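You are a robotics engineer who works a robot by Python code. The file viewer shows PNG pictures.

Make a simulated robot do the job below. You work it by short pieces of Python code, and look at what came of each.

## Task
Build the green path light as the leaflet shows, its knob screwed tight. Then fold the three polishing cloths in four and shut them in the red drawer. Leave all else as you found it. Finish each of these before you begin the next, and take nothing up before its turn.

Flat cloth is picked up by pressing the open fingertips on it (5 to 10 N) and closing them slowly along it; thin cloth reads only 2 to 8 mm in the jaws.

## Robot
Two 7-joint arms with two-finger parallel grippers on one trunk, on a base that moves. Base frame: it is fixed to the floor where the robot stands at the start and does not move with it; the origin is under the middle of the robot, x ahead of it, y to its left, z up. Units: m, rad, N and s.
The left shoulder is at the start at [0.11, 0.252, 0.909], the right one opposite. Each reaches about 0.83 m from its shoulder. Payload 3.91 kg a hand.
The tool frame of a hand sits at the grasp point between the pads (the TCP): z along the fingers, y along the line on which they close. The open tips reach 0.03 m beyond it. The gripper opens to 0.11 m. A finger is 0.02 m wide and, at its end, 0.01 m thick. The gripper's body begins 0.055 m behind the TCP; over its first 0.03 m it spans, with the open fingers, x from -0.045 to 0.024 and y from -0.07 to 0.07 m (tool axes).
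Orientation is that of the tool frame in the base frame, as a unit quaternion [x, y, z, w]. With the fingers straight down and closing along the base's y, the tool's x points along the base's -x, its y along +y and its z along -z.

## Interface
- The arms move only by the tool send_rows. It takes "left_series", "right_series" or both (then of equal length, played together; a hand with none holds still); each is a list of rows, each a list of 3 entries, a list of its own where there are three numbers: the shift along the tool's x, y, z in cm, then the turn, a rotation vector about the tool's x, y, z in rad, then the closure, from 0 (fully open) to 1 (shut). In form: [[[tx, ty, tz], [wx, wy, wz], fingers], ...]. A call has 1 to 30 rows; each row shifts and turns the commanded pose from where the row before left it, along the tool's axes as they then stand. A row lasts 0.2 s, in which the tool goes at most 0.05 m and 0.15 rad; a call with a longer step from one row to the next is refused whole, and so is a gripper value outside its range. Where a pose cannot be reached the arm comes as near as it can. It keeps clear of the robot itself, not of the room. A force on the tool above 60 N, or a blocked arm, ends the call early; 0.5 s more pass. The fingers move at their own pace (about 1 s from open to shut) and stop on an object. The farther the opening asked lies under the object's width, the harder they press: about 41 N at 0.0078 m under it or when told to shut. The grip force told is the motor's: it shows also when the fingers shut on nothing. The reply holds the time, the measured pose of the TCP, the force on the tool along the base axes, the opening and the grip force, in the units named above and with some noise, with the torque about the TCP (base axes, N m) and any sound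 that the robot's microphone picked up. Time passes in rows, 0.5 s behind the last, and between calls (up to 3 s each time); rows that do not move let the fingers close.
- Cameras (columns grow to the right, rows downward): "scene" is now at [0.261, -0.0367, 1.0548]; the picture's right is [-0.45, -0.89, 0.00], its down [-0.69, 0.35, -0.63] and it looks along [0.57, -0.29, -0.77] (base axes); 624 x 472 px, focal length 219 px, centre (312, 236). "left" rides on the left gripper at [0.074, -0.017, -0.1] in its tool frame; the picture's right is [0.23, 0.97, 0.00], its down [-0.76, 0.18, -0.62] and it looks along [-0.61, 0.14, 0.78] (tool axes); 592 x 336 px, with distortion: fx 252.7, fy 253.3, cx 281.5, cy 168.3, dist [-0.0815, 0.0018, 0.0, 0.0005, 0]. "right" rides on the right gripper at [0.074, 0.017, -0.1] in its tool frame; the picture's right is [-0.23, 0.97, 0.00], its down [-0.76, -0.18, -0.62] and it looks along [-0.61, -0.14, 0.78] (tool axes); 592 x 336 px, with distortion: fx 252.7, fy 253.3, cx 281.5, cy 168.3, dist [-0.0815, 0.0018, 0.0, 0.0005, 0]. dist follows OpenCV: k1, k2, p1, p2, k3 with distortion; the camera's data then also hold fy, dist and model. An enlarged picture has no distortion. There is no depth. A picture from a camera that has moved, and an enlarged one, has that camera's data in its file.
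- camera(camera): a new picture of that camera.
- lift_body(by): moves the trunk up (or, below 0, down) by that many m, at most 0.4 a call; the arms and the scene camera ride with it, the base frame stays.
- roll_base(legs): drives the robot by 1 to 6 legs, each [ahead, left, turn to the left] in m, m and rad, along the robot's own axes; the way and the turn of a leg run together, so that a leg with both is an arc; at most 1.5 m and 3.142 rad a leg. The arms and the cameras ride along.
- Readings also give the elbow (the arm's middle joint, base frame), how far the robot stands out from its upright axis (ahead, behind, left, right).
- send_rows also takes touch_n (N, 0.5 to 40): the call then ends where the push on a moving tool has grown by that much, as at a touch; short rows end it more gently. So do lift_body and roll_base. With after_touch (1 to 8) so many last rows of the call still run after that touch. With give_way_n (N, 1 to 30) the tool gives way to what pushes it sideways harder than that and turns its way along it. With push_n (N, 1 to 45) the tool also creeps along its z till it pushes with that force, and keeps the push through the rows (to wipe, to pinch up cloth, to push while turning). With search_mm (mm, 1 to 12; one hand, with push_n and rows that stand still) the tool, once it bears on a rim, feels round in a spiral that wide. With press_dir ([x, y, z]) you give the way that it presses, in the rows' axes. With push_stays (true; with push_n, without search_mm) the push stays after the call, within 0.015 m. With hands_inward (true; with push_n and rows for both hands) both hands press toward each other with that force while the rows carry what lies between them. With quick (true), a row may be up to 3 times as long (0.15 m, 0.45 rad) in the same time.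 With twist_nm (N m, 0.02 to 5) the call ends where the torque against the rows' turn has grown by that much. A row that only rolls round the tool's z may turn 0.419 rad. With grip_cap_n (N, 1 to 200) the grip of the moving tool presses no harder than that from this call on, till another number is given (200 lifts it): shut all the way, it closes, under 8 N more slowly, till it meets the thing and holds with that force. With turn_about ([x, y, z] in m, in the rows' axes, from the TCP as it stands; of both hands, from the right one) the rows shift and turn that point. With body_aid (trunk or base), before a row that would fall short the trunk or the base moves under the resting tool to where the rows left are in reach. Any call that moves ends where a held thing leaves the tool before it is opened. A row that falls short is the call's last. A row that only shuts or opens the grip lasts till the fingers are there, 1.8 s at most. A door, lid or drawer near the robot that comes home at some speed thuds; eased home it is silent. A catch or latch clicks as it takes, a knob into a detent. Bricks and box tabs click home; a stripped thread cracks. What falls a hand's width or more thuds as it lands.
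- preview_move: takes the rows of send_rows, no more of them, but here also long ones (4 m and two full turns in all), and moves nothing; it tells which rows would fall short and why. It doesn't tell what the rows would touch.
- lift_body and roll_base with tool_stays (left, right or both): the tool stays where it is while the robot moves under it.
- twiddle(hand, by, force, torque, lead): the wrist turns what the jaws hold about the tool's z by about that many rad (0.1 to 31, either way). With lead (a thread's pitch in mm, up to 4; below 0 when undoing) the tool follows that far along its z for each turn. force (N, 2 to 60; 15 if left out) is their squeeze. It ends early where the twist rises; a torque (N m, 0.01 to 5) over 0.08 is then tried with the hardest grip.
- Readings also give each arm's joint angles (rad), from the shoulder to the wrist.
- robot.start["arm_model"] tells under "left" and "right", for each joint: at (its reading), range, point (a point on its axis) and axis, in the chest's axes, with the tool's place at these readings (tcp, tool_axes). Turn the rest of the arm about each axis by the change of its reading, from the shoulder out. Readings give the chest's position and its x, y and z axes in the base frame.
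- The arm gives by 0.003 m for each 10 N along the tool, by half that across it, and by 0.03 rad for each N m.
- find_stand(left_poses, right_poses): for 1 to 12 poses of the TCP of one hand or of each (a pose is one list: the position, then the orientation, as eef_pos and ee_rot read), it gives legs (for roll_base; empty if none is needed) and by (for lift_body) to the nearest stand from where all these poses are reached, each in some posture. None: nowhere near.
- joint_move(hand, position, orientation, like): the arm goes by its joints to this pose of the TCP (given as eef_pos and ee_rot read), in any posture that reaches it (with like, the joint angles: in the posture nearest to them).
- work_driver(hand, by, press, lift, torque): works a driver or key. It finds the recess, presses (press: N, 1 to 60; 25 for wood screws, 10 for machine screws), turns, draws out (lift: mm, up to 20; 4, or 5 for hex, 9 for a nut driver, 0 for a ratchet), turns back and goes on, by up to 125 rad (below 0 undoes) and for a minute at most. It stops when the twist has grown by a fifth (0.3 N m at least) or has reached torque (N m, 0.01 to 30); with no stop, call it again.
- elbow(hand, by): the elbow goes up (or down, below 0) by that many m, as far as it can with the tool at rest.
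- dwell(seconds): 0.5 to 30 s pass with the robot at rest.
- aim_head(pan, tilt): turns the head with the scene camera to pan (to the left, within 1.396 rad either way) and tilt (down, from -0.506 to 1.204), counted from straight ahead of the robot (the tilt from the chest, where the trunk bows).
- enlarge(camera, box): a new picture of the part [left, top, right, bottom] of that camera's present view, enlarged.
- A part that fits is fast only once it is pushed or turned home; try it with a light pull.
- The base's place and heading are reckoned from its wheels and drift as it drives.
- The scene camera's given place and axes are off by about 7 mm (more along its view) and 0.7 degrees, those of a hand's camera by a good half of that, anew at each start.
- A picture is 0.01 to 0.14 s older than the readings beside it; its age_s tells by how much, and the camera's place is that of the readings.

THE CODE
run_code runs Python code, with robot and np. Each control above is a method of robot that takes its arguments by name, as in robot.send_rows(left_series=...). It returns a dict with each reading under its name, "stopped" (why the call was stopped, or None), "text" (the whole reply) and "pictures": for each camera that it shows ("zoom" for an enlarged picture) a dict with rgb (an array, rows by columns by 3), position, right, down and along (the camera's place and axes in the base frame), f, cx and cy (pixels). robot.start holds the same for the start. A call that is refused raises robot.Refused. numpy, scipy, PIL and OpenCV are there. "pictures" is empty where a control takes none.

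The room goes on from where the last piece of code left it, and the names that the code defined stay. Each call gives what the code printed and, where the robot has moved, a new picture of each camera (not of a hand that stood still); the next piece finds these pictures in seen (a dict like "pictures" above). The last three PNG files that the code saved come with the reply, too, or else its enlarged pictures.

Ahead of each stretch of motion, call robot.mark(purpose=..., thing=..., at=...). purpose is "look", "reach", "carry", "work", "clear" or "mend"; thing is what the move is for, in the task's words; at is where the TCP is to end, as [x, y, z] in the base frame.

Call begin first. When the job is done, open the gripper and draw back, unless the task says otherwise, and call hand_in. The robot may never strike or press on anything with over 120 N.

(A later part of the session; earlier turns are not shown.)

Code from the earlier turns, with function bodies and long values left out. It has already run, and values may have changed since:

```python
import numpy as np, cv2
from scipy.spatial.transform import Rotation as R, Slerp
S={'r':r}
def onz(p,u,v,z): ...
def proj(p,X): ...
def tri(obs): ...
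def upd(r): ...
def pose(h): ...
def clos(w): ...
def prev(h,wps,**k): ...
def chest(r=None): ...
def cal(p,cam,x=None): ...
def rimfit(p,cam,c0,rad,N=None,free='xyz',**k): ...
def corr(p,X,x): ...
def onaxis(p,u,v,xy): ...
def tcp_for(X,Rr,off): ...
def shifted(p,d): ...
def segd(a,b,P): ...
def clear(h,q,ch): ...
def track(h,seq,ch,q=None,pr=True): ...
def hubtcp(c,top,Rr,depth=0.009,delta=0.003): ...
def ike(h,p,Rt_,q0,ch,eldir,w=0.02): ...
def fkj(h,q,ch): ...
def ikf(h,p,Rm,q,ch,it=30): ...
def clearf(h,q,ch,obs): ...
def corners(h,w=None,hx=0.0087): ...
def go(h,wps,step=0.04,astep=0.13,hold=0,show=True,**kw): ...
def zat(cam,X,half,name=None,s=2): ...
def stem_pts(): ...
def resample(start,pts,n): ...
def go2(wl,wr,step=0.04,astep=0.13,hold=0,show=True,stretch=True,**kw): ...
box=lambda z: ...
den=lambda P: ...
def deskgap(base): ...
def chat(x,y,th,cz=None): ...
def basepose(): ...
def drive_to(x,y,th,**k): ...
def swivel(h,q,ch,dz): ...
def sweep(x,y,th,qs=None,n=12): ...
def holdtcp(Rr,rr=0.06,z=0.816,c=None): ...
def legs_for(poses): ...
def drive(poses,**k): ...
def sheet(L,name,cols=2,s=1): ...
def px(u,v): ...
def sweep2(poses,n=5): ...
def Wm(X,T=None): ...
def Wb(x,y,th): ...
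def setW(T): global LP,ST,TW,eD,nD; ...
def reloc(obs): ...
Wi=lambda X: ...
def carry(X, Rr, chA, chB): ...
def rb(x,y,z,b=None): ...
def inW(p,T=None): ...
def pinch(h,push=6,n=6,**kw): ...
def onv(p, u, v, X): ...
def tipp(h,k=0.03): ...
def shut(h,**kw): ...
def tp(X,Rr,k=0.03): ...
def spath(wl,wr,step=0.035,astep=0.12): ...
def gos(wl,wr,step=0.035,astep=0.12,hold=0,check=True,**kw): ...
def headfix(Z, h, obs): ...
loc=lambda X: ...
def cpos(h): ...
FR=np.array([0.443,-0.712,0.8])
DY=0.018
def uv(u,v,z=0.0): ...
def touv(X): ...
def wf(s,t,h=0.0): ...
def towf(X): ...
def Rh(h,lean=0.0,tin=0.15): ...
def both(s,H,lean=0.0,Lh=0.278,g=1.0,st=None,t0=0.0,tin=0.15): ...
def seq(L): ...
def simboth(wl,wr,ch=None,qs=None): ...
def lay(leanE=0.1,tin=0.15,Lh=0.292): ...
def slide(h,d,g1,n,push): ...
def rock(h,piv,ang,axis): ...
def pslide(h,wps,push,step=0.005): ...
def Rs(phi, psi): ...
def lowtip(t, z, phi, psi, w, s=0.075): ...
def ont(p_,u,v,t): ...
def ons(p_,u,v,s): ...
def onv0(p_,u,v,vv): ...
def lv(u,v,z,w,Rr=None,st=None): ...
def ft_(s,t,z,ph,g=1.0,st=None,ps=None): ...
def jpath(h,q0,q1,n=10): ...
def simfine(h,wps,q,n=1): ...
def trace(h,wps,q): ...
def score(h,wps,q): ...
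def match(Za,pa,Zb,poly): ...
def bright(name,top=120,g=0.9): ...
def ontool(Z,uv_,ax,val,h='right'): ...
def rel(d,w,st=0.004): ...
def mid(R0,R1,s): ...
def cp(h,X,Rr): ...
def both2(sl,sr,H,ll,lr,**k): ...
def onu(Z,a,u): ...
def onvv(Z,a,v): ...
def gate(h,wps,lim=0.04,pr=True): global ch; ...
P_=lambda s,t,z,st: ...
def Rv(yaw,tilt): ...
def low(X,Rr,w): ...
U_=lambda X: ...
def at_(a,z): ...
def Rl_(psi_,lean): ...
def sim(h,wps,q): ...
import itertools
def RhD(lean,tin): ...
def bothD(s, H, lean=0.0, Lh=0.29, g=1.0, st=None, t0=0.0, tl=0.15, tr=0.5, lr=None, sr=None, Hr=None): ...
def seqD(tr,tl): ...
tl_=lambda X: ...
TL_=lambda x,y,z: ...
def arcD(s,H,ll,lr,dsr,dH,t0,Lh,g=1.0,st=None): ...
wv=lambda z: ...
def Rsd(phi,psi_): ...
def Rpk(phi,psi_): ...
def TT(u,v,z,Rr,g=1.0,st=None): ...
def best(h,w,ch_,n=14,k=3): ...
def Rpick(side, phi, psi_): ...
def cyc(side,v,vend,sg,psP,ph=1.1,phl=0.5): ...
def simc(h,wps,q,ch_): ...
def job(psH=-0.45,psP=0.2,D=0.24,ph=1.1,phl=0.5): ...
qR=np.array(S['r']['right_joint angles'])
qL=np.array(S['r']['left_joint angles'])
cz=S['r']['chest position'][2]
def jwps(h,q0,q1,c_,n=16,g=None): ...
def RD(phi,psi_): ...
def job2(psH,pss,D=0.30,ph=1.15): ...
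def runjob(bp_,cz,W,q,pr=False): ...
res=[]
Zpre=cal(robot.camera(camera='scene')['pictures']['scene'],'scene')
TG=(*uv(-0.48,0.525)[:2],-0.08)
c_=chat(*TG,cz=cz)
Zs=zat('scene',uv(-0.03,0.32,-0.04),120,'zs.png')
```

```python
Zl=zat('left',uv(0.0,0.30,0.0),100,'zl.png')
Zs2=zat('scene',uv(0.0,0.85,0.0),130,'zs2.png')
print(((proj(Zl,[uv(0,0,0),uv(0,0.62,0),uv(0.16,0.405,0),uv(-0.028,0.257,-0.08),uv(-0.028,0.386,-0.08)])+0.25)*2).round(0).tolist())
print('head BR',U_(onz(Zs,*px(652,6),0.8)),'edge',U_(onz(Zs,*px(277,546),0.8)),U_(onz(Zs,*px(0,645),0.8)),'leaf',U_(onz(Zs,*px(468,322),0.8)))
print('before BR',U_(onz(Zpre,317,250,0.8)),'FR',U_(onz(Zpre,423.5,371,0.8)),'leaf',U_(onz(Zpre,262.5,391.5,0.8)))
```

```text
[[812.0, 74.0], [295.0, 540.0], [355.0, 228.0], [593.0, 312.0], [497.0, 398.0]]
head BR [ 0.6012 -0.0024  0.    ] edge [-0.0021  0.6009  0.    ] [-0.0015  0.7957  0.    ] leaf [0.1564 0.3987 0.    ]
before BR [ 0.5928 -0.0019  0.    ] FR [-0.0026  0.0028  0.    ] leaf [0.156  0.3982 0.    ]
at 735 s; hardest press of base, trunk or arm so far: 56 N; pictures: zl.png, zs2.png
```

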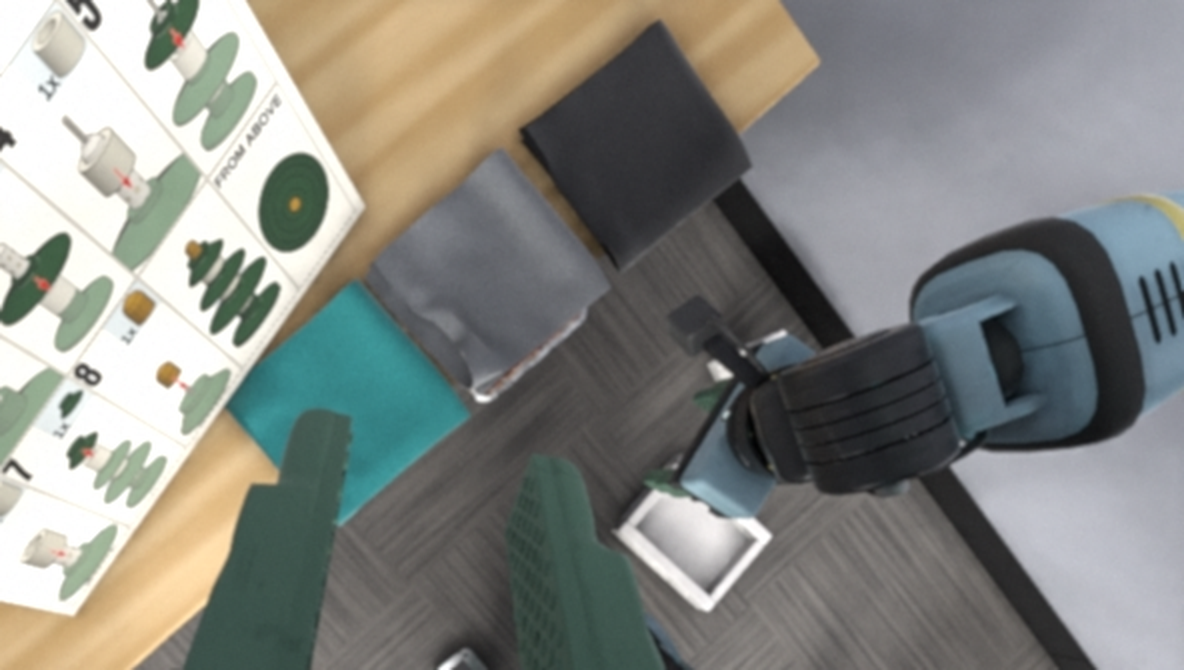

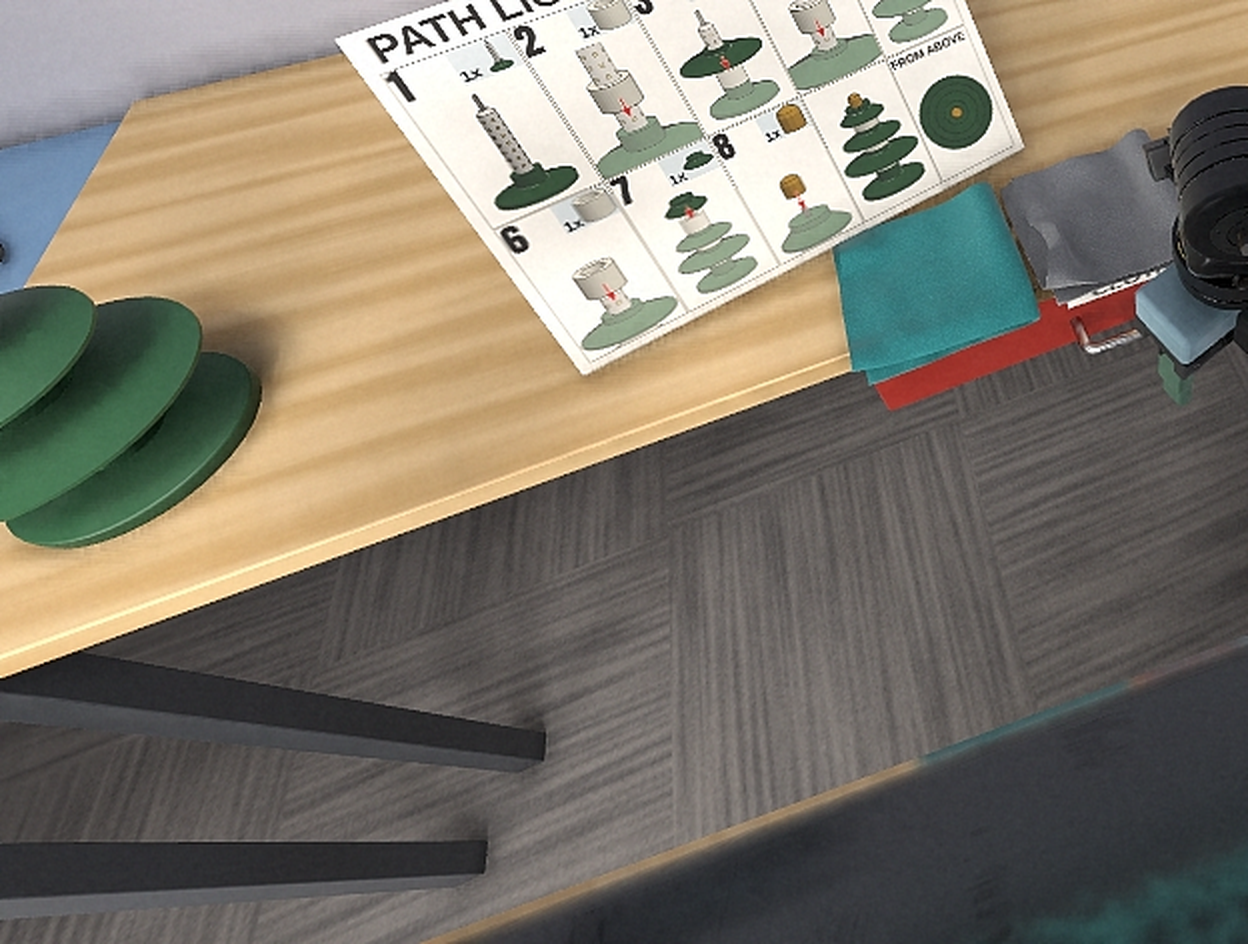

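```python
Zh=zat('scene',uv(-0.028,0.37,-0.08),22,'zh.png'); Zl2=zat('left',uv(-0.028,0.33,-0.08),30,'zl.png')
print(((proj(Zh,[uv(-0.028,0.386,-0.08),uv(0,0.386,-0.08)])+0.25)*2).round(0).tolist(),((proj(Zl2,[uv(-0.028,0.386,-0.08),uv(-0.028,0.257,-0.08)])+0.25)*2).round(0).tolist())
bp=basepose(); qR=np.array(S['r']['right_joint angles']); cz=S['r']['chest position'][2]
for psH in (0.5,0.55,0.6,0.65):
    for pss in ((0.4,0.25,0.1),(0.3,0.15,0.05)): print(psH,pss,runjob(bp,cz,job2(psH,pss),qR))
runjob(bp,cz,job2(0.6,(0.35,0.2,0.1)),qR,pr=True)
```

```text
[[539.0, 516.0], [477.0, 373.0]] [[441.0, 487.0], [786.0, 175.0]]
0.5 (0.4, 0.25, 0.1) ((-0.02, 'teal2', 0.18), ('teal0', 0.23))
0.5 (0.3, 0.15, 0.05) ((0.0, 'teal0', 0.26), ('teal0', 0.26))
0.55 (0.4, 0.25, 0.1) ((0.26, 'c0', 0.45), ('c0', 0.45))
0.55 (0.3, 0.15, 0.05) ((0.25, 'c0', 0.46), ('c0', 0.46))
0.6 (0.4, 0.25, 0.1) ((0.27, 'c0', 0.46), ('c0', 0.46))
0.6 (0.3, 0.15, 0.05) ((0.26, 'c0', 0.4), ('c0', 0.4))
0.65 (0.4, 0.25, 0.1) ((0.29, 'c0', 0.5), ('c0', 0.5))
0.65 (0.3, 0.15, 0.05) ((0.23, 'c0', 0.47), ('c0', 0.47))
h0 mg 0.45 dq 0.24 [ 0.76  0.85 -1.73  1.45 -1.85 -0.62  1.45] el [ 0.15 -0.48  1.05] wr [ 0.26 -0.34  0.8 ]
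h1 mg 0.80 dq 0.12 [ 0.85  0.61 -1.76  1.13 -1.91 -0.61  1.64] el [ 0.19 -0.42  1.03] wr [ 0.33 -0.3   0.78]
h2 mg 0.80 dq 0.13 [ 0.34  0.93 -1.77  1.64 -1.87 -0.95  1.09] el [ 0.05 -0.5   1.03] wr [ 0.03 -0.33  0.78]
h3 mg 0.77 dq 0.06 [ 0.31  0.99 -1.79  1.66 -1.91 -1.    1.11] el [ 0.04 -0.51  1.05] wr [ 0.01 -0.35  0.79]
h4 mg 0.42 dq 0.15 [ 0.39  1.24 -1.75  2.09 -1.71 -0.77  0.95] el [ 0.04 -0.56  1.12] wr [ 0.04 -0.35  0.89]
teal0 mg 0.41 dq 0.17 [ 0.71  0.42 -1.53  1.69 -0.66 -0.86  0.12] el [ 0.18 -0.36  0.98] wr [ 0.25 -0.08  0.89]
teal1 mg 0.71 dq 0.10 [ 0.76  0.31 -1.51  1.5  -0.63 -0.77  0.14] el [ 0.2  -0.32  0.99] wr [ 0.3  -0.05  0.88]
teal2 mg 0.49 dq 0.24 [ 0.85  0.43 -1.52  2.03 -0.03 -1.17 -0.14] el [ 0.21 -0.36  1.01] wr [ 0.24 -0.06  1.  ]
teal3 mg 0.57 dq 0.10 [ 0.83  0.38 -1.53  1.75  0.03 -0.95 -0.13] el [ 0.21 -0.35  1.  ] wr [ 0.28 -0.05  0.94]
teal4 mg 0.76 dq 0.11 [ 0.78  0.36 -1.6   1.66  0.34 -0.92 -0.18] el [ 0.2  -0.34  0.99] wr [ 0.26 -0.05  0.89]
teal5 mg 0.55 dq 0.11 [ 0.81  0.43 -1.57  1.97  0.3  -1.15 -0.12] el [ 0.2  -0.36  1.  ] wr [ 0.23 -0.06  0.97]
grey0 mg 0.52 dq 0.21 [ 0.66  0.77 -1.45  1.83 -0.71 -0.81  0.22] el [ 0.14 -0.46  1.03] wr [ 0.26 -0.21  0.89]
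grey1 mg 0.76 dq 0.08 [ 0.73  0.65 -1.44  1.67 -0.66 -0.75  0.2 ] el [ 0.17 -0.43  1.02] wr [ 0.3  -0.18  0.88]
grey2 mg 0.31 dq 0.25 [ 0.88  0.85 -1.51  2.2  -0.   -1.07 -0.12] el [ 0.17 -0.48  1.07] wr [ 0.25 -0.19  1.01]
grey3 mg 0.40 dq 0.10 [ 0.86  0.75 -1.54  1.92  0.06 -0.9  -0.13] el [ 0.18 -0.46  1.05] wr [ 0.28 -0.19  0.94]
grey4 mg 0.61 dq 0.11 [ 0.85  0.72 -1.64  1.83  0.38 -0.88 -0.22] el [ 0.18 -0.45  1.04] wr [ 0.27 -0.19  0.9 ]
grey5 mg 0.38 dq 0.11 [ 0.89  0.84 -1.61  2.14  0.35 -1.07 -0.17] el [ 0.17 -0.48  1.07] wr [ 0.24 -0.19  0.98]
dark0 mg 0.39 dq 0.29 [ 0.56  1.06 -1.27  1.75 -0.89 -0.57  0.5 ] el [ 0.09 -0.53  1.08] wr [ 0.27 -0.36  0.89]
dark1 mg 0.82 dq 0.07 [ 0.64  0.93 -1.28  1.62 -0.8  -0.53  0.42] el [ 0.12 -0.5   1.06] wr [ 0.31 -0.34  0.88]
dark2 mg 0.37 dq 0.32 [ 0.92  1.27 -1.52  2.15  0.04 -0.71 -0.11] el [ 0.1  -0.56  1.16] wr [ 0.26 -0.34  1.01]
dark3 mg 0.45 dq 0.10 [ 0.91  1.09 -1.57  1.88  0.11 -0.62 -0.16] el [ 0.13 -0.53  1.12] wr [ 0.3  -0.34  0.95]
dark4 mg 0.66 dq 0.14 [ 0.97  1.04 -1.77  1.78  0.51 -0.63 -0.38] el [ 0.15 -0.52  1.11] wr [ 0.28 -0.34  0.91]
dark5 mg 0.43 dq 0.11 [ 1.03  1.23 -1.74  2.09  0.48 -0.75 -0.35] el [ 0.12 -0.56  1.16] wr [ 0.25 -0.34  0.98]
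c0 mg 0.27 dq 0.46 [ 0.23  1.36 -1.63  2.16 -1.74 -0.7   1.01] el [ 0.02 -0.57  1.15] wr [ 0.02 -0.37  0.92]
c1 mg 0.47 dq 0.15 [ 0.24  0.94 -1.63  1.64 -1.94 -0.89  1.12] el [ 0.03 -0.5   1.03] wr [ 0.03 -0.33  0.78]
c2 mg 0.84 dq 0.13 [ 0.79  0.62 -1.65  1.13 -2.02 -0.56  1.67] el [ 0.18 -0.42  1.02] wr [ 0.33 -0.3   0.78]
at 735 s; hardest press of base, trunk or arm so far: 56 N; pictures: zh.png, zl.png
```

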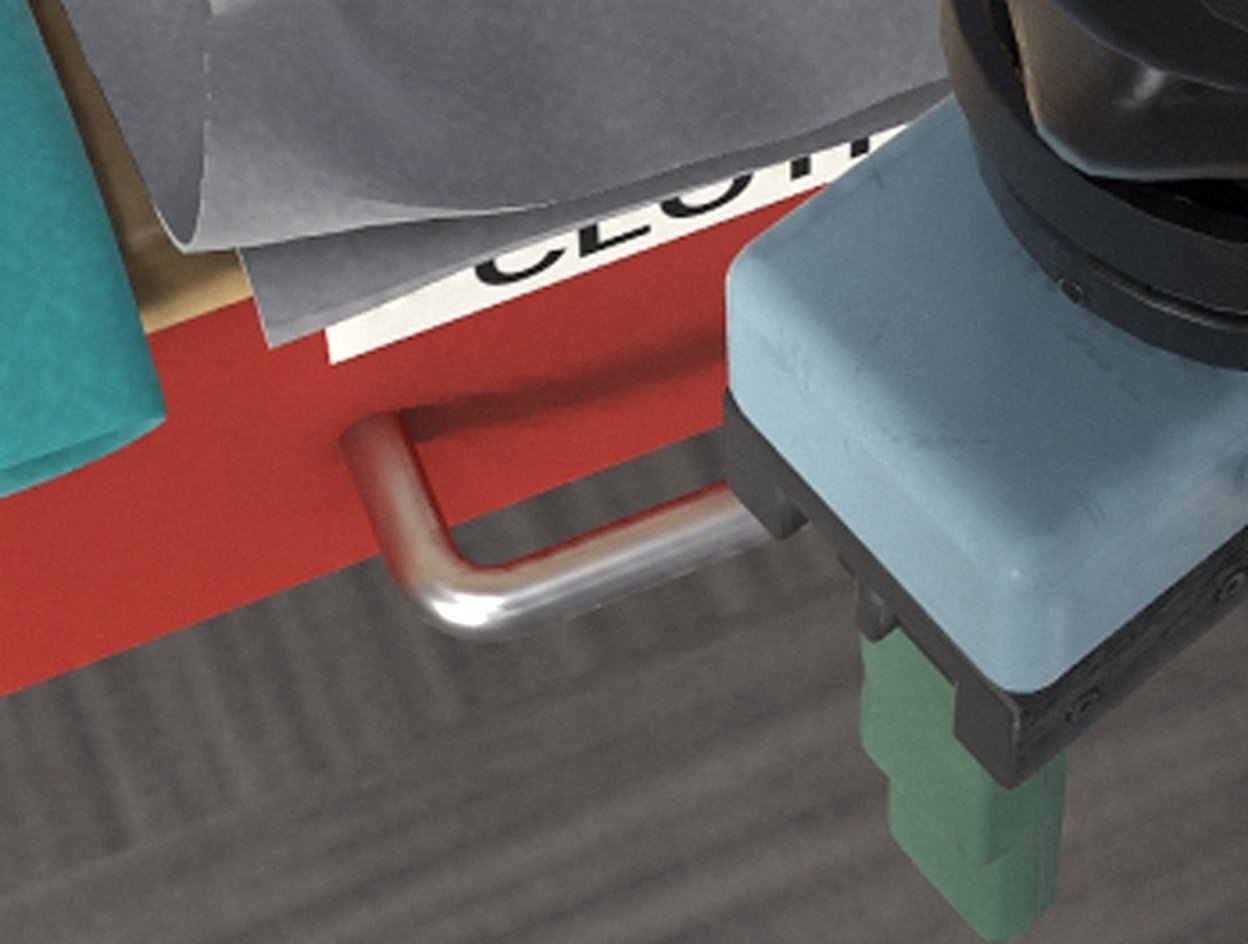

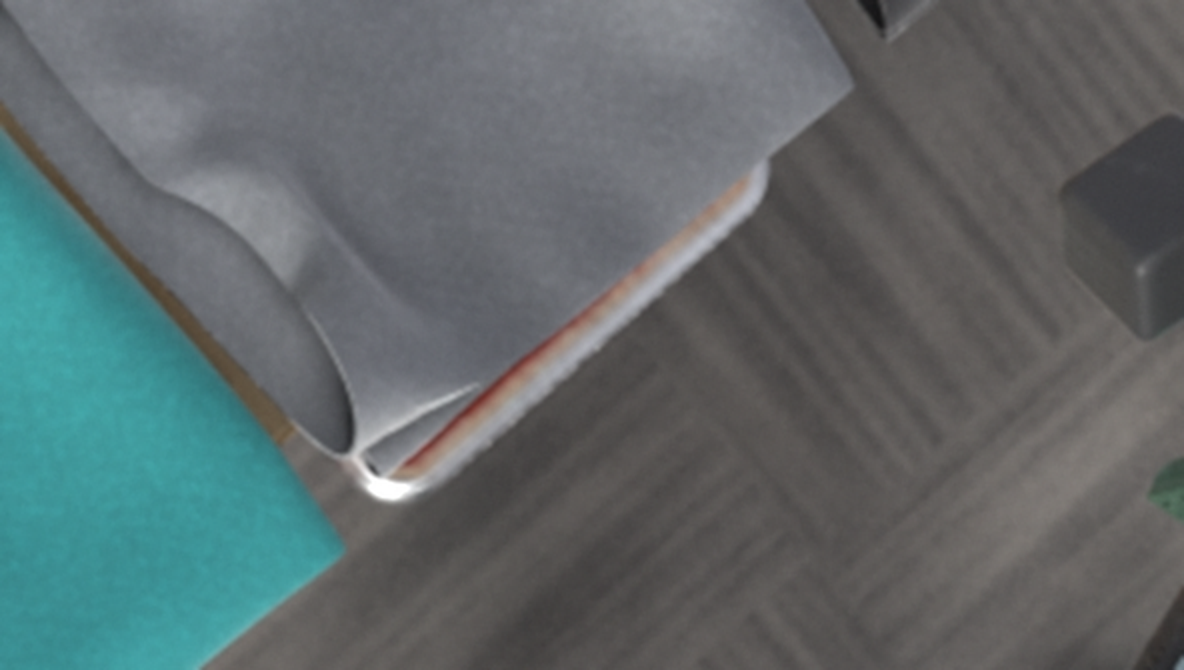

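```python
X,e=tri([(Zh,*px(468,608)),(Zl2,*px(388,482))]); print(U_(X),e)
RHn=RD(1.22,0.6); wps=[TT(-0.095,0.278,-0.062,RHn,g=clos(0.04))]
q=gate('right',wps); prev('right',wps)
r=go('right',wps,step=0.035,astep=0.13,hold=1); print(np.round(r['right_joint angles'],2))
Zr=zat('right',uv(-0.028,0.32,-0.05),130,'zr.png')
Zh=zat('scene',uv(-0.04,0.32,-0.07),35,'zh.png')
print(((proj(Zh,corners('right'))+0.25)*2).round(0).tolist())
```

```text
[-0.0191  0.3925 -0.1165] [0.0052, 0.0052]
gate right leaf 0.320 err 0.000 [ 0.79  0.86 -1.79  1.43 -1.85 -0.67  1.48] [ 0.06 -0.69  1.06]
every row is in reach
right p [ 0.3195 -0.4528  0.7472] z [ 0.766  0.577 -0.282] y [-0.343 -0.003 -0.939] F [-0.5, -0.4, 0.0] T [0.01, -0.05, 0.02] w 0.039 gf 0.0 el [0.0541, -0.6909, 1.0549]
  >> right joints allow a turn about the tool's z of: [1.571, -5.061]
  >> hardest press of base, trunk or arm so far: 56 N
  >> stops so far: 6
[ 0.78  0.86 -1.77  1.44 -1.86 -0.66  1.47]
[[889.0, 510.0], [855.0, 556.0], [901.0, 625.0], [868.0, 671.0]]
at 739 s; hardest press of base, trunk or arm so far: 56 N; pictures: scene, right, zr.png, zh.png
```

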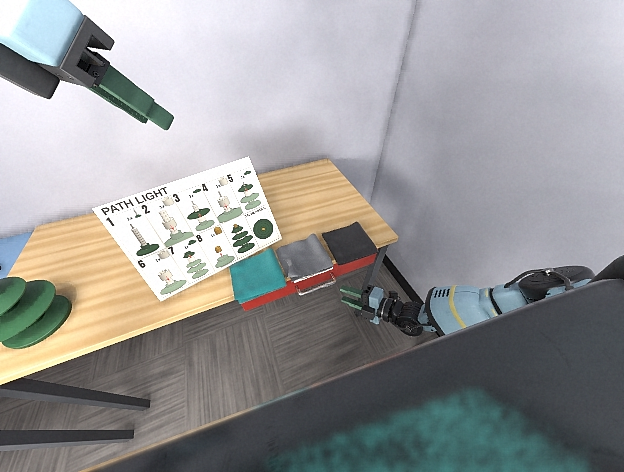

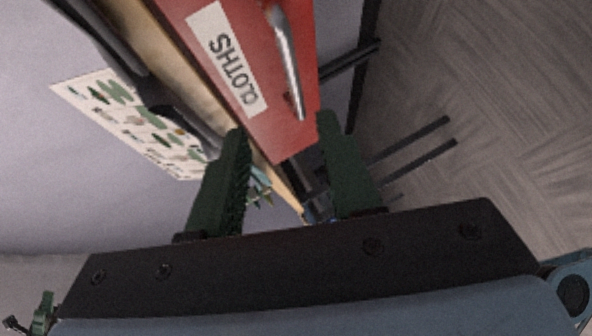

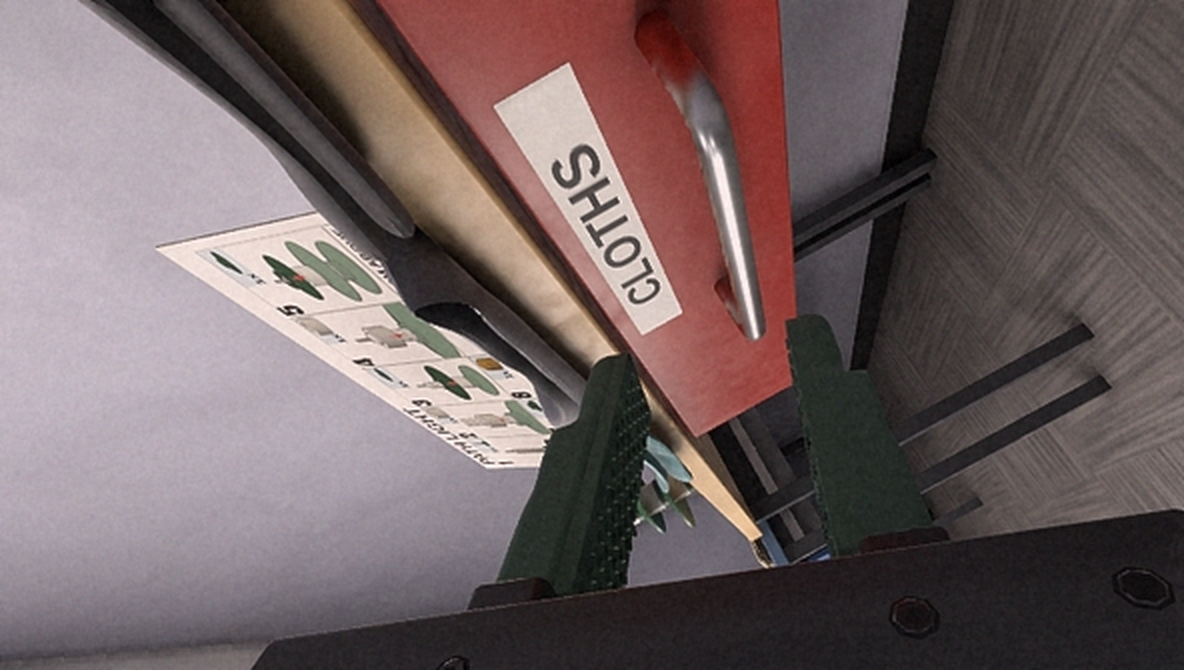

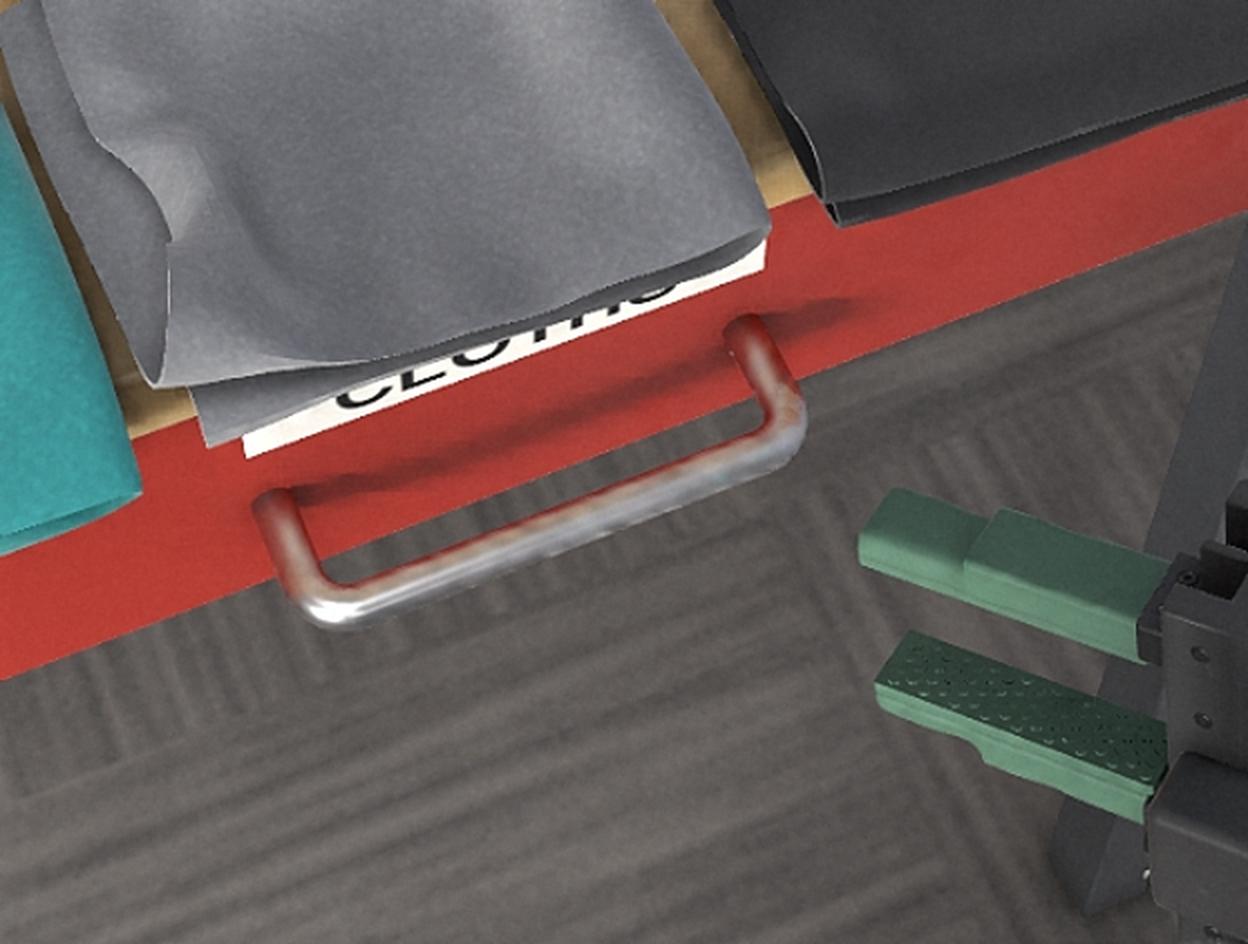

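```python
Zf=headfix(Zh,'right',{2:(912,632),3:(876,682)})
for nm,a,b in [('label BL',(247,458),(682,313)),('label BR',(764,269),(570,62)),('bend L',(325,607),(755,328)),('bend R',(785,435),(705,115)),('post L',(272,505),(728,290)),('post R',(745,333),(655,35)),('dark front-left low',(840,224),(405,232)),('grey FR',(770,232),(418,316)),('grey low L',(208,446),(568,422))]:
    X,e=tri([(Zf,*px(*a)),(Zr,*px(*b))]); print(nm,U_(X),e)
m=match(Zr,(733,230),Zf,[(350,603),(560,526),(770,448)]); print('bar',m[0],U_(m[1]))
m=match(Zr,(787,150),Zf,[(0,680),(460,508),(800,378),(1248,210)]); print('front bottom',m[0],U_(m[1]))
u0=U_(m[1])[0]
for nm,a in [('front BL',(790,380)),('front TL',(697,436)),('front top',(378,0)),('front top',(520,190)),('desk low',(470,165))]: print(nm,onu(Zr,a,u0))
```

```text
offset [10.  9.]
label BL [ 0.008   0.4097 -0.0659] [0.0015, 0.0015]
label BR [ 0.0073  0.2615 -0.0678] [0.0005, 0.0005]
bend L [-0.0254  0.4026 -0.0941] [0.0011, 0.0011]
bend R [-0.0272  0.2705 -0.094 ] [0.001, 0.001]
post L [ 0.0056  0.406  -0.0927] [0.0001, 0.0001]
post R [ 0.0057  0.2665 -0.0943] [0.0007, 0.0007]
dark front-left low [-0.0229  0.2583 -0.0053] [0.0013, 0.0013]
grey FR [-0.0276  0.2812  0.0109] [0.0011, 0.0011]
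grey low L [-0.0203  0.4201  0.0134] [0.0117, 0.0117]
bar 0.0001578138418601748 [-0.0299  0.3172 -0.0928]
front bottom 0.00026255947155978844 [ 0.0074  0.3382 -0.1352]
front BL [ 0.0074  0.5737 -0.1217]
front TL [ 0.0074  0.5815 -0.0312]
front top [ 0.0074  0.2262 -0.0326]
front top [ 0.0074  0.2896 -0.0332]
desk low [ 0.0074  0.2727 -0.025 ]
at 739 s; hardest press of base, trunk or arm so far: 56 N; pictures: none, as the robot has not moved
```

```python
BAR=uv(-0.030,0.334,-0.093); gH=BAR-RHn.apply([0,0,0.010])
robot.mark(purpose='reach',thing='red drawer handle',at=[float(x) for x in gH])
wps=[(gH-RHn.apply([0,0,0.04]),RHn,clos(0.034),0.025),(gH,RHn,clos(0.032),0.012)]
gate('right',wps+[(gH+R.from_euler('z',DY).apply([-0.3,0,0]),RHn,1)]); r=go('right',wps,hold=1)
assert not r['bad'] and np.linalg.norm(r['right_ft_force'])<4
r=shut('right')
assert 0.005<r['right_width']<0.016
robot.mark(purpose='work',thing='red drawer: pull open',at=[float(x) for x in gH+R.from_euler('z',DY).apply([-0.28,0,0])])
p,Rr=pose('right'); pH0=p.copy(); du_=R.from_euler('z',DY).apply([-1,0,0])
r=go('right',[(p+du_*0.02,Rr,1.0,0.007),(p+du_*0.17,Rr,1.0,0.017)],give_way_n=8); print(U_(pose('right')[0])-U_(pH0))
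Zh=zat('scene',uv(-0.1,0.33,-0.07),80,'zh.png'); Zl=zat('left',uv(-0.1,0.33,-0.07),100,'zl.png')
```

```text
gate right leaf 0.236 err 0.000 [ 0.34  0.85 -1.78  1.59 -1.83 -0.95  1.05] [-0.04 -0.68  1.01]
right p [ 0.4001 -0.385   0.7096] z [ 0.764  0.579 -0.284] y [-0.345 -0.006 -0.939] F [-0.1, -0.4, -0.1] T [0.02, -0.05, 0.05] w 0.033 gf 0.1 el [0.111, -0.606, 1.0129]
  >> right joints allow a turn about the tool's z of: [1.396, -5.061]
  >> hardest press of base, trunk or arm so far: 56 N
  >> stops so far: 6
right p [ 0.3993 -0.3851  0.7077] z [ 0.764  0.58  -0.284] y [-0.348 -0.001 -0.937] F [-2.2, -0.3, -1.3] T [0.28, 0.03, 0.0] w 0.0117 gf 41.2 el [0.111, -0.6049, 1.0121]
  >> right joints allow a turn about the tool's z of: [1.396, -5.061]
  >> hardest press of base, trunk or arm so far: 56 N
  >> stops so far: 6
right p [ 0.2385 -0.3861  0.7086] z [ 0.773  0.574 -0.269] y [-0.331  0.004 -0.944] F [10.4, 3.7, -0.1] T [0.09, 0.07, -0.13] w 0.0117 gf 41.4 el [0.0169, -0.6621, 1.0091]
  >> right joints allow a turn about the tool's z of: [1.745, -4.712]
  >> hardest press of base, trunk or arm so far: 56 N
  >> stops so far: 6
[-0.1608  0.0019  0.0009]
at 744 s; hardest press of base, trunk or arm so far: 56 N; pictures: scene, right, zh.png, zl.png
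```

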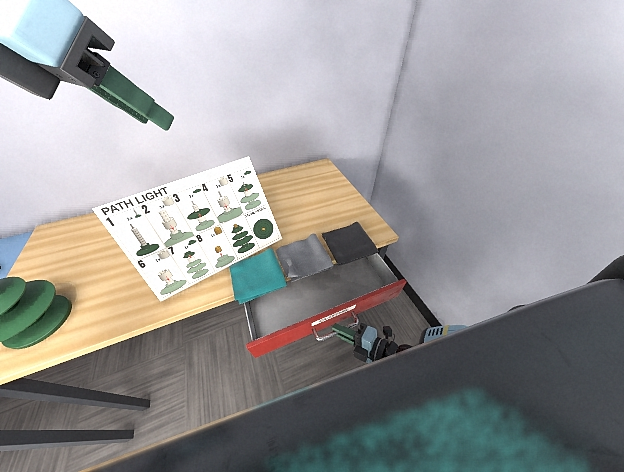

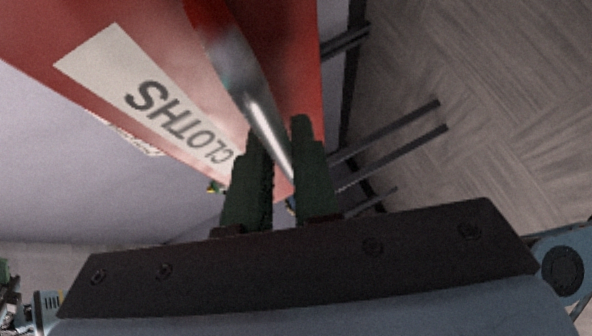

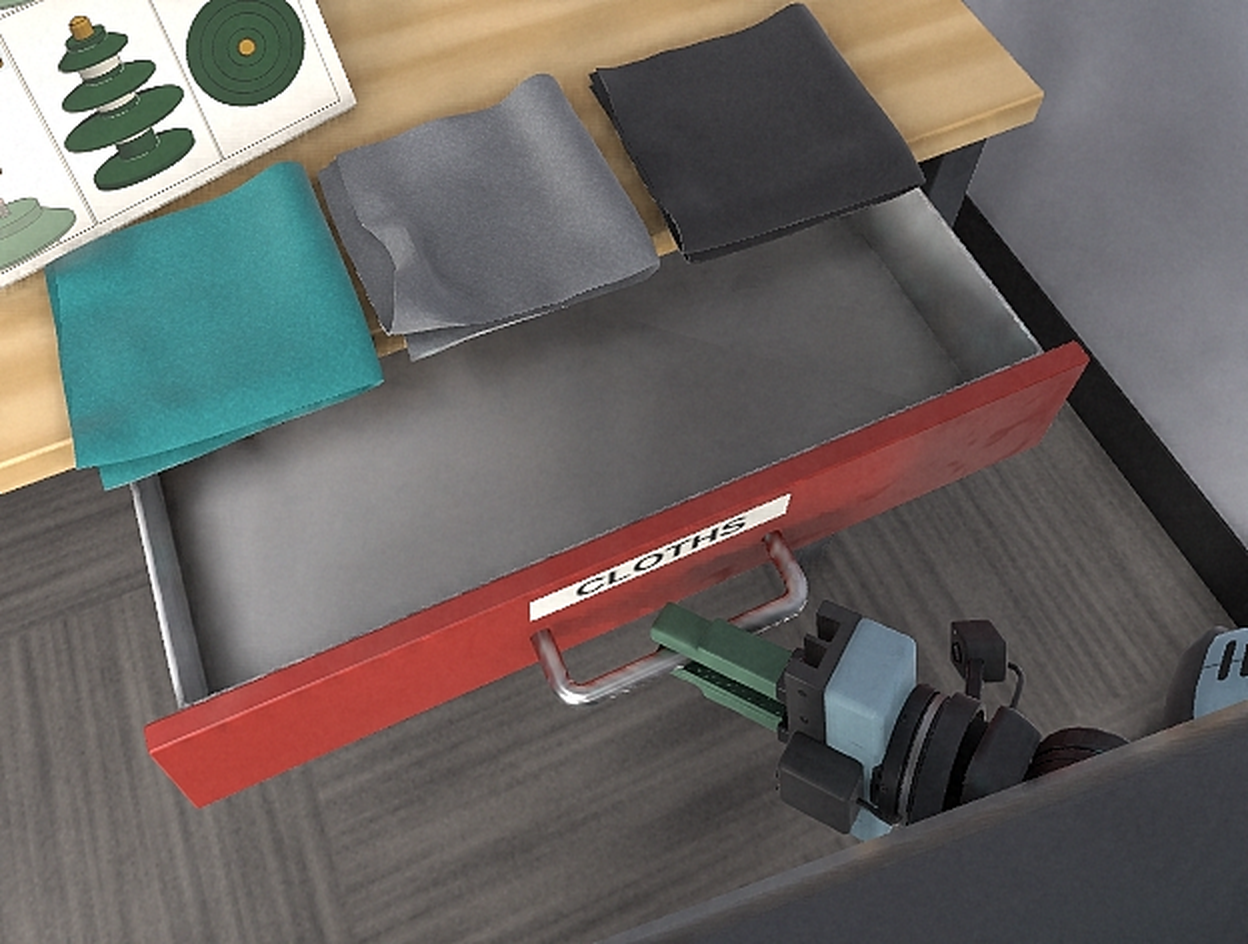

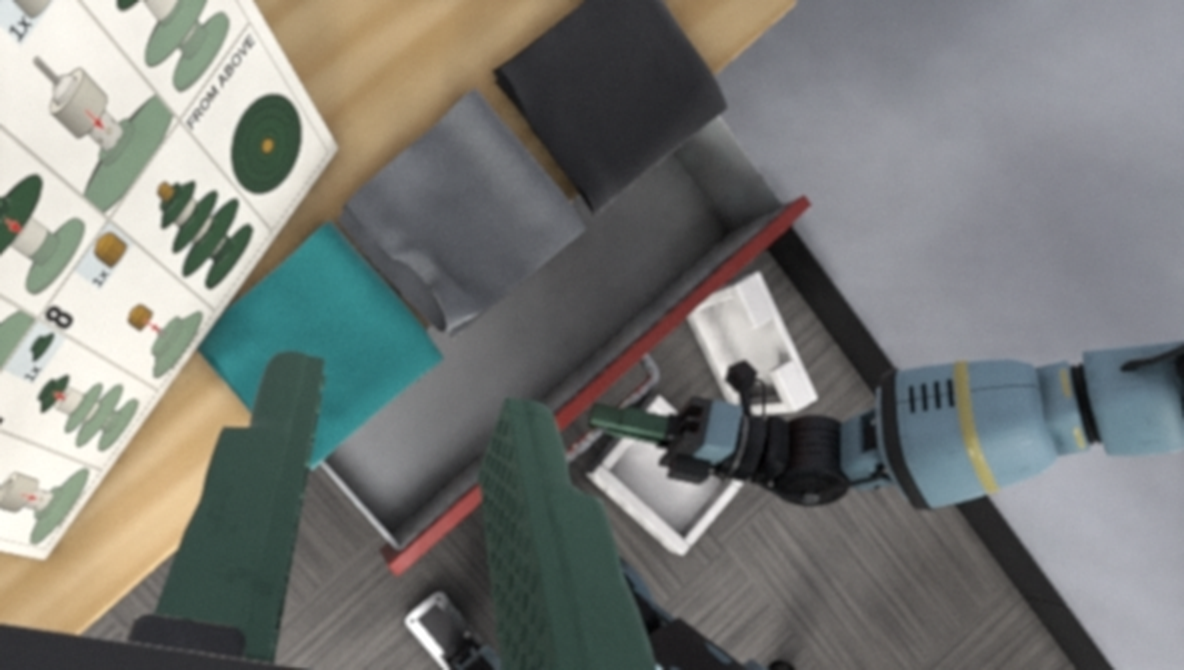

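```python
p,Rr=pose('right'); wps=[(p+du_*0.155,Rr,1.0,0.012)]
gate('right',wps); x=prev('right',wps)
if 'every row' in x['text']:
    r=go('right',wps,touch_n=10); print(U_(pose('right')[0])-U_(pH0))
Zh=zat('scene',uv(-0.12,0.33,-0.07),85,'zh.png'); Zl=zat('left',uv(-0.15,0.33,-0.07),110,'zl.png')
```

```text
gate right leaf 0.401 err 0.000 [ 0.3   0.84 -1.77  1.57 -1.86 -0.99  1.05] [-0.05 -0.68  1.01]
every row is in reach
right p [ 0.0854 -0.3868  0.709 ] z [ 0.773  0.575 -0.268] y [-0.33   0.003 -0.944] F [11.2, 9.6, -0.5] T [0.17, -0.01, 0.03] w 0.0117 gf 40.7 el [-0.054, -0.6759, 1.0099]
  >> right joints allow a turn about the tool's z of: [1.92, -4.538]
  >> hardest press of base, trunk or arm so far: 56 N
  >> stops so far: 6
[-0.3139  0.004   0.0013]
at 751 s; hardest press of base, trunk or arm so far: 56 N; pictures: scene, right, zh.png, zl.png
```

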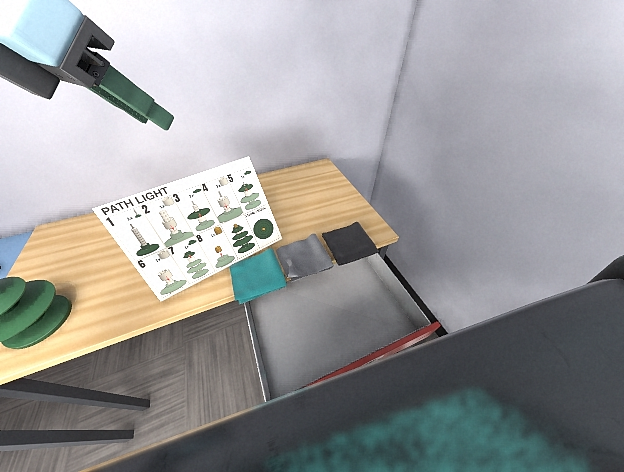

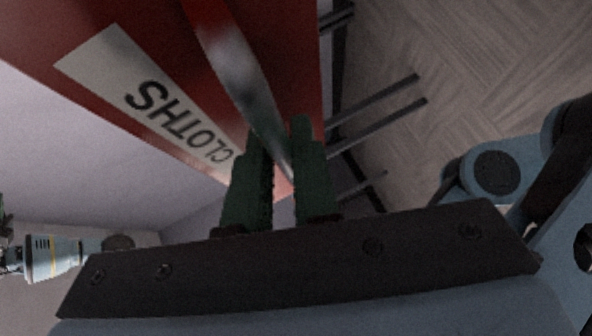

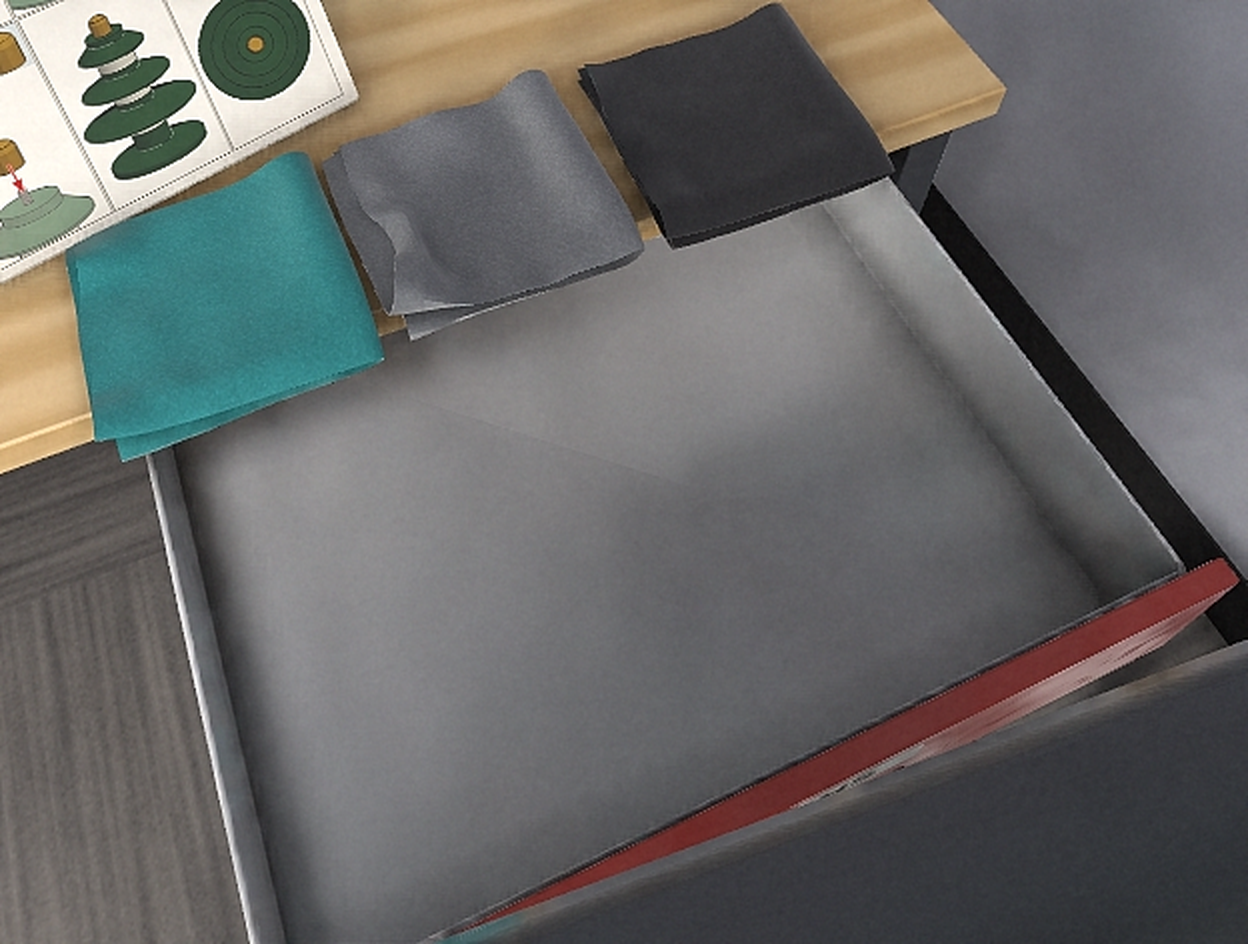

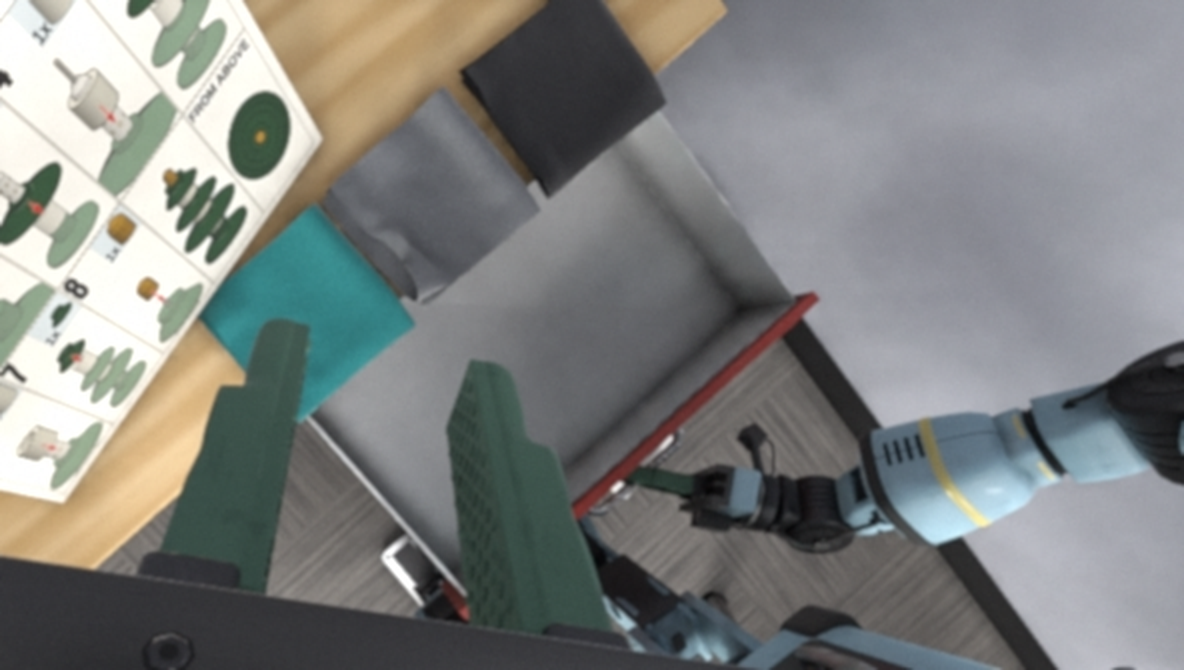

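```python
Zf=dict(Zh); k_=472/170; Zf['cx']=Zh['cx']+0.7*k_; Zf['cy']=Zh['cy']+0.7*k_
X,e=tri([(Zf,*px(1180,567)),(Zl,*px(795,298))]); print('top FR inner',U_(X),e)
X,e=tri([(Zf,*px(1222,558)),(Zl,*px(812,293))]); print('panel corner',U_(X),e)
m=match(Zl,(738,308),Zf,[(825,205),(960,395),(1100,605),(1150,680)]); print('floor FR',m[0],U_(m[1]))
for z_ in (-0.04,-0.045,-0.05):
    print(z_,'right top',[U_(onz(Zf,*px(*a),0.8+z_))[:2] for a in [(892,180),(1180,567)]],'left top',[U_(onz(Zf,*px(*a),0.8+z_))[:2] for a in [(152,460),(250,940)]])
for z_ in (-0.115,-0.125,-0.135):
    print(z_,'right floor',[U_(onz(Zf,*px(*a),0.8+z_))[:2] for a in [(825,205),(1100,605)]],'left floor',[U_(onz(Zf,*px(*a),0.8+z_))[:2] for a in [(175,450),(282,940)]],'L cam corner',U_(onz(Zl,*px(738,308),0.8+z_))[:2])
for nm,pts in (('teal',[(66,255),(305,153),(383,360),(121,460),(94,440),(260,400)]),('grey',[(325,160),(535,70),(644,252),(410,339),(390,314),(520,290)]),('dark',[(580,68),(778,5),(892,176),(673,247)])):
    print(nm,[U_(onz(Zf,*px(*a),0.804))[:2].tolist() for a in pts])
print('FR',U_(onz(Zf,*px(1005,87),0.8)))
```

```text
top FR inner [-0.2845  0.085  -0.0435] [0.0058, 0.0058]
panel corner [-0.2908  0.0685 -0.0361] [0.0037, 0.0037]
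floor FR 0.00013006961420103204 [-0.2332  0.1638 -0.001 ]
-0.04 right top [array([-0.0132,  0.0892]), array([-0.2863,  0.0938])] left top [array([-0.0162,  0.5806]), array([-0.2561,  0.5839])]
-0.045 right top [array([-0.0104,  0.0861]), array([-0.2856,  0.0908])] left top [array([-0.0134,  0.5813]), array([-0.2552,  0.5847])]
-0.05 right top [array([-0.0076,  0.083 ]), array([-0.2849,  0.0877])] left top [array([-0.0107,  0.582 ]), array([-0.2543,  0.5854])]
-0.115 right floor [array([0.0283, 0.1004]), array([-0.2755,  0.1054])] left floor [array([0.026 , 0.5765]), array([-0.2487,  0.5803])] L cam corner [-0.2728  0.093 ]
-0.125 right floor [array([0.0339, 0.095 ]), array([-0.2741,  0.1001])] left floor [array([0.0315, 0.5777]), array([-0.247 ,  0.5816])] L cam corner [-0.2762  0.0868]
-0.135 right floor [array([0.0394, 0.0897]), array([-0.2728,  0.0948])] left floor [array([0.037 , 0.5789]), array([-0.2452,  0.5829])] L cam corner [-0.2797  0.0805]
teal [[0.1081, 0.5968], [0.1267, 0.4446], [-0.0322, 0.4444], [-0.034, 0.5895], [-0.0171, 0.6007], [-0.0291, 0.5135]]
grey [[0.1162, 0.4345], [0.1342, 0.2831], [-0.025, 0.2801], [-0.0256, 0.4264], [-0.0059, 0.4317], [-0.0203, 0.3574]]
dark [[0.1239, 0.2547], [0.1233, 0.103], [-0.0349, 0.1145], [-0.0285, 0.2627]]
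FR [0.0003 0.0022 0.    ]
at 751 s; hardest press of base, trunk or arm so far: 56 N; pictures: none, as the robot has not moved
```

```python
def lowT(u,v,z,w,Rr,st=None):   # pose by the tip of the lower pad (tool +y side)
    o=(uv(u,v,z)-Rr.apply([0,w/2,0.03]),Rr,clos(w)); return o if st is None else o+(st,)
p,Rr=pose('right'); RK=RD(1.15,0.33); print(RK.apply([0,1,0]))
rel=[(p+[0,-0.001,0],Rr,clos(0.024),0.001),(p+Rr.apply([0,0,-0.004]),Rr,clos(0.034),0.004),(p+Rr.apply([0,0,-0.035]),Rr,clos(0.04),0.018)]
tr_=[TT(-0.35,0.315,0.01,RD(1.15,0.6),g=clos(0.045)),TT(-0.28,0.37,0.045,RD(1.12,0.52),g=clos(0.05)),lowT(-0.085,0.495,-0.012,0.056,RK)]
q=gate('right',rel+tr_); x=prev('right',rel+tr_)
assert 'every row' in x['text']
robot.mark(purpose='reach',thing='folded teal polishing cloth',at=[float(x) for x in tp(uv(-0.003,0.515,0.007),RK)])
r=go('right',rel+tr_,step=0.04,hold=1); print(np.round(r['right_joint angles'],2))
Zr=zat('right',uv(-0.025,0.515,0.0),140,'zr.png'); bright('zr.png',200,0.85)
Zh=zat('scene',uv(-0.03,0.5,0.0),42,'zh.png')
print(((proj(Zh,corners('right'))+0.25)*2).round(0).tolist())
```

```text
[-0.4084 -0.0074 -0.9128]
gate right leaf 0.273 err 0.000 [ 0.65  0.45 -1.5   1.79 -0.68 -0.91  0.06] [ 0.08 -0.58  0.98]
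every row is in reach
right p [ 0.3249 -0.2311  0.8216] z [ 0.854  0.344 -0.391] y [-0.41  -0.02  -0.912] F [-0.3, -0.6, -0.1] T [0.03, -0.05, 0.07] w 0.0561 gf 0.0 el [0.074, -0.58, 0.9769]
  >> right joints allow a turn about the tool's z of: [2.793, -3.84]
  >> hardest press of base, trunk or arm so far: 56 N
  >> stops so far: 6
[ 0.64  0.46 -1.51  1.8  -0.69 -0.92  0.06]
[[707.0, 524.0], [648.0, 563.0], [762.0, 688.0], [706.0, 727.0]]
at 755 s; hardest press of base, trunk or arm so far: 56 N; pictures: scene, right, zr.png, zh.png
```

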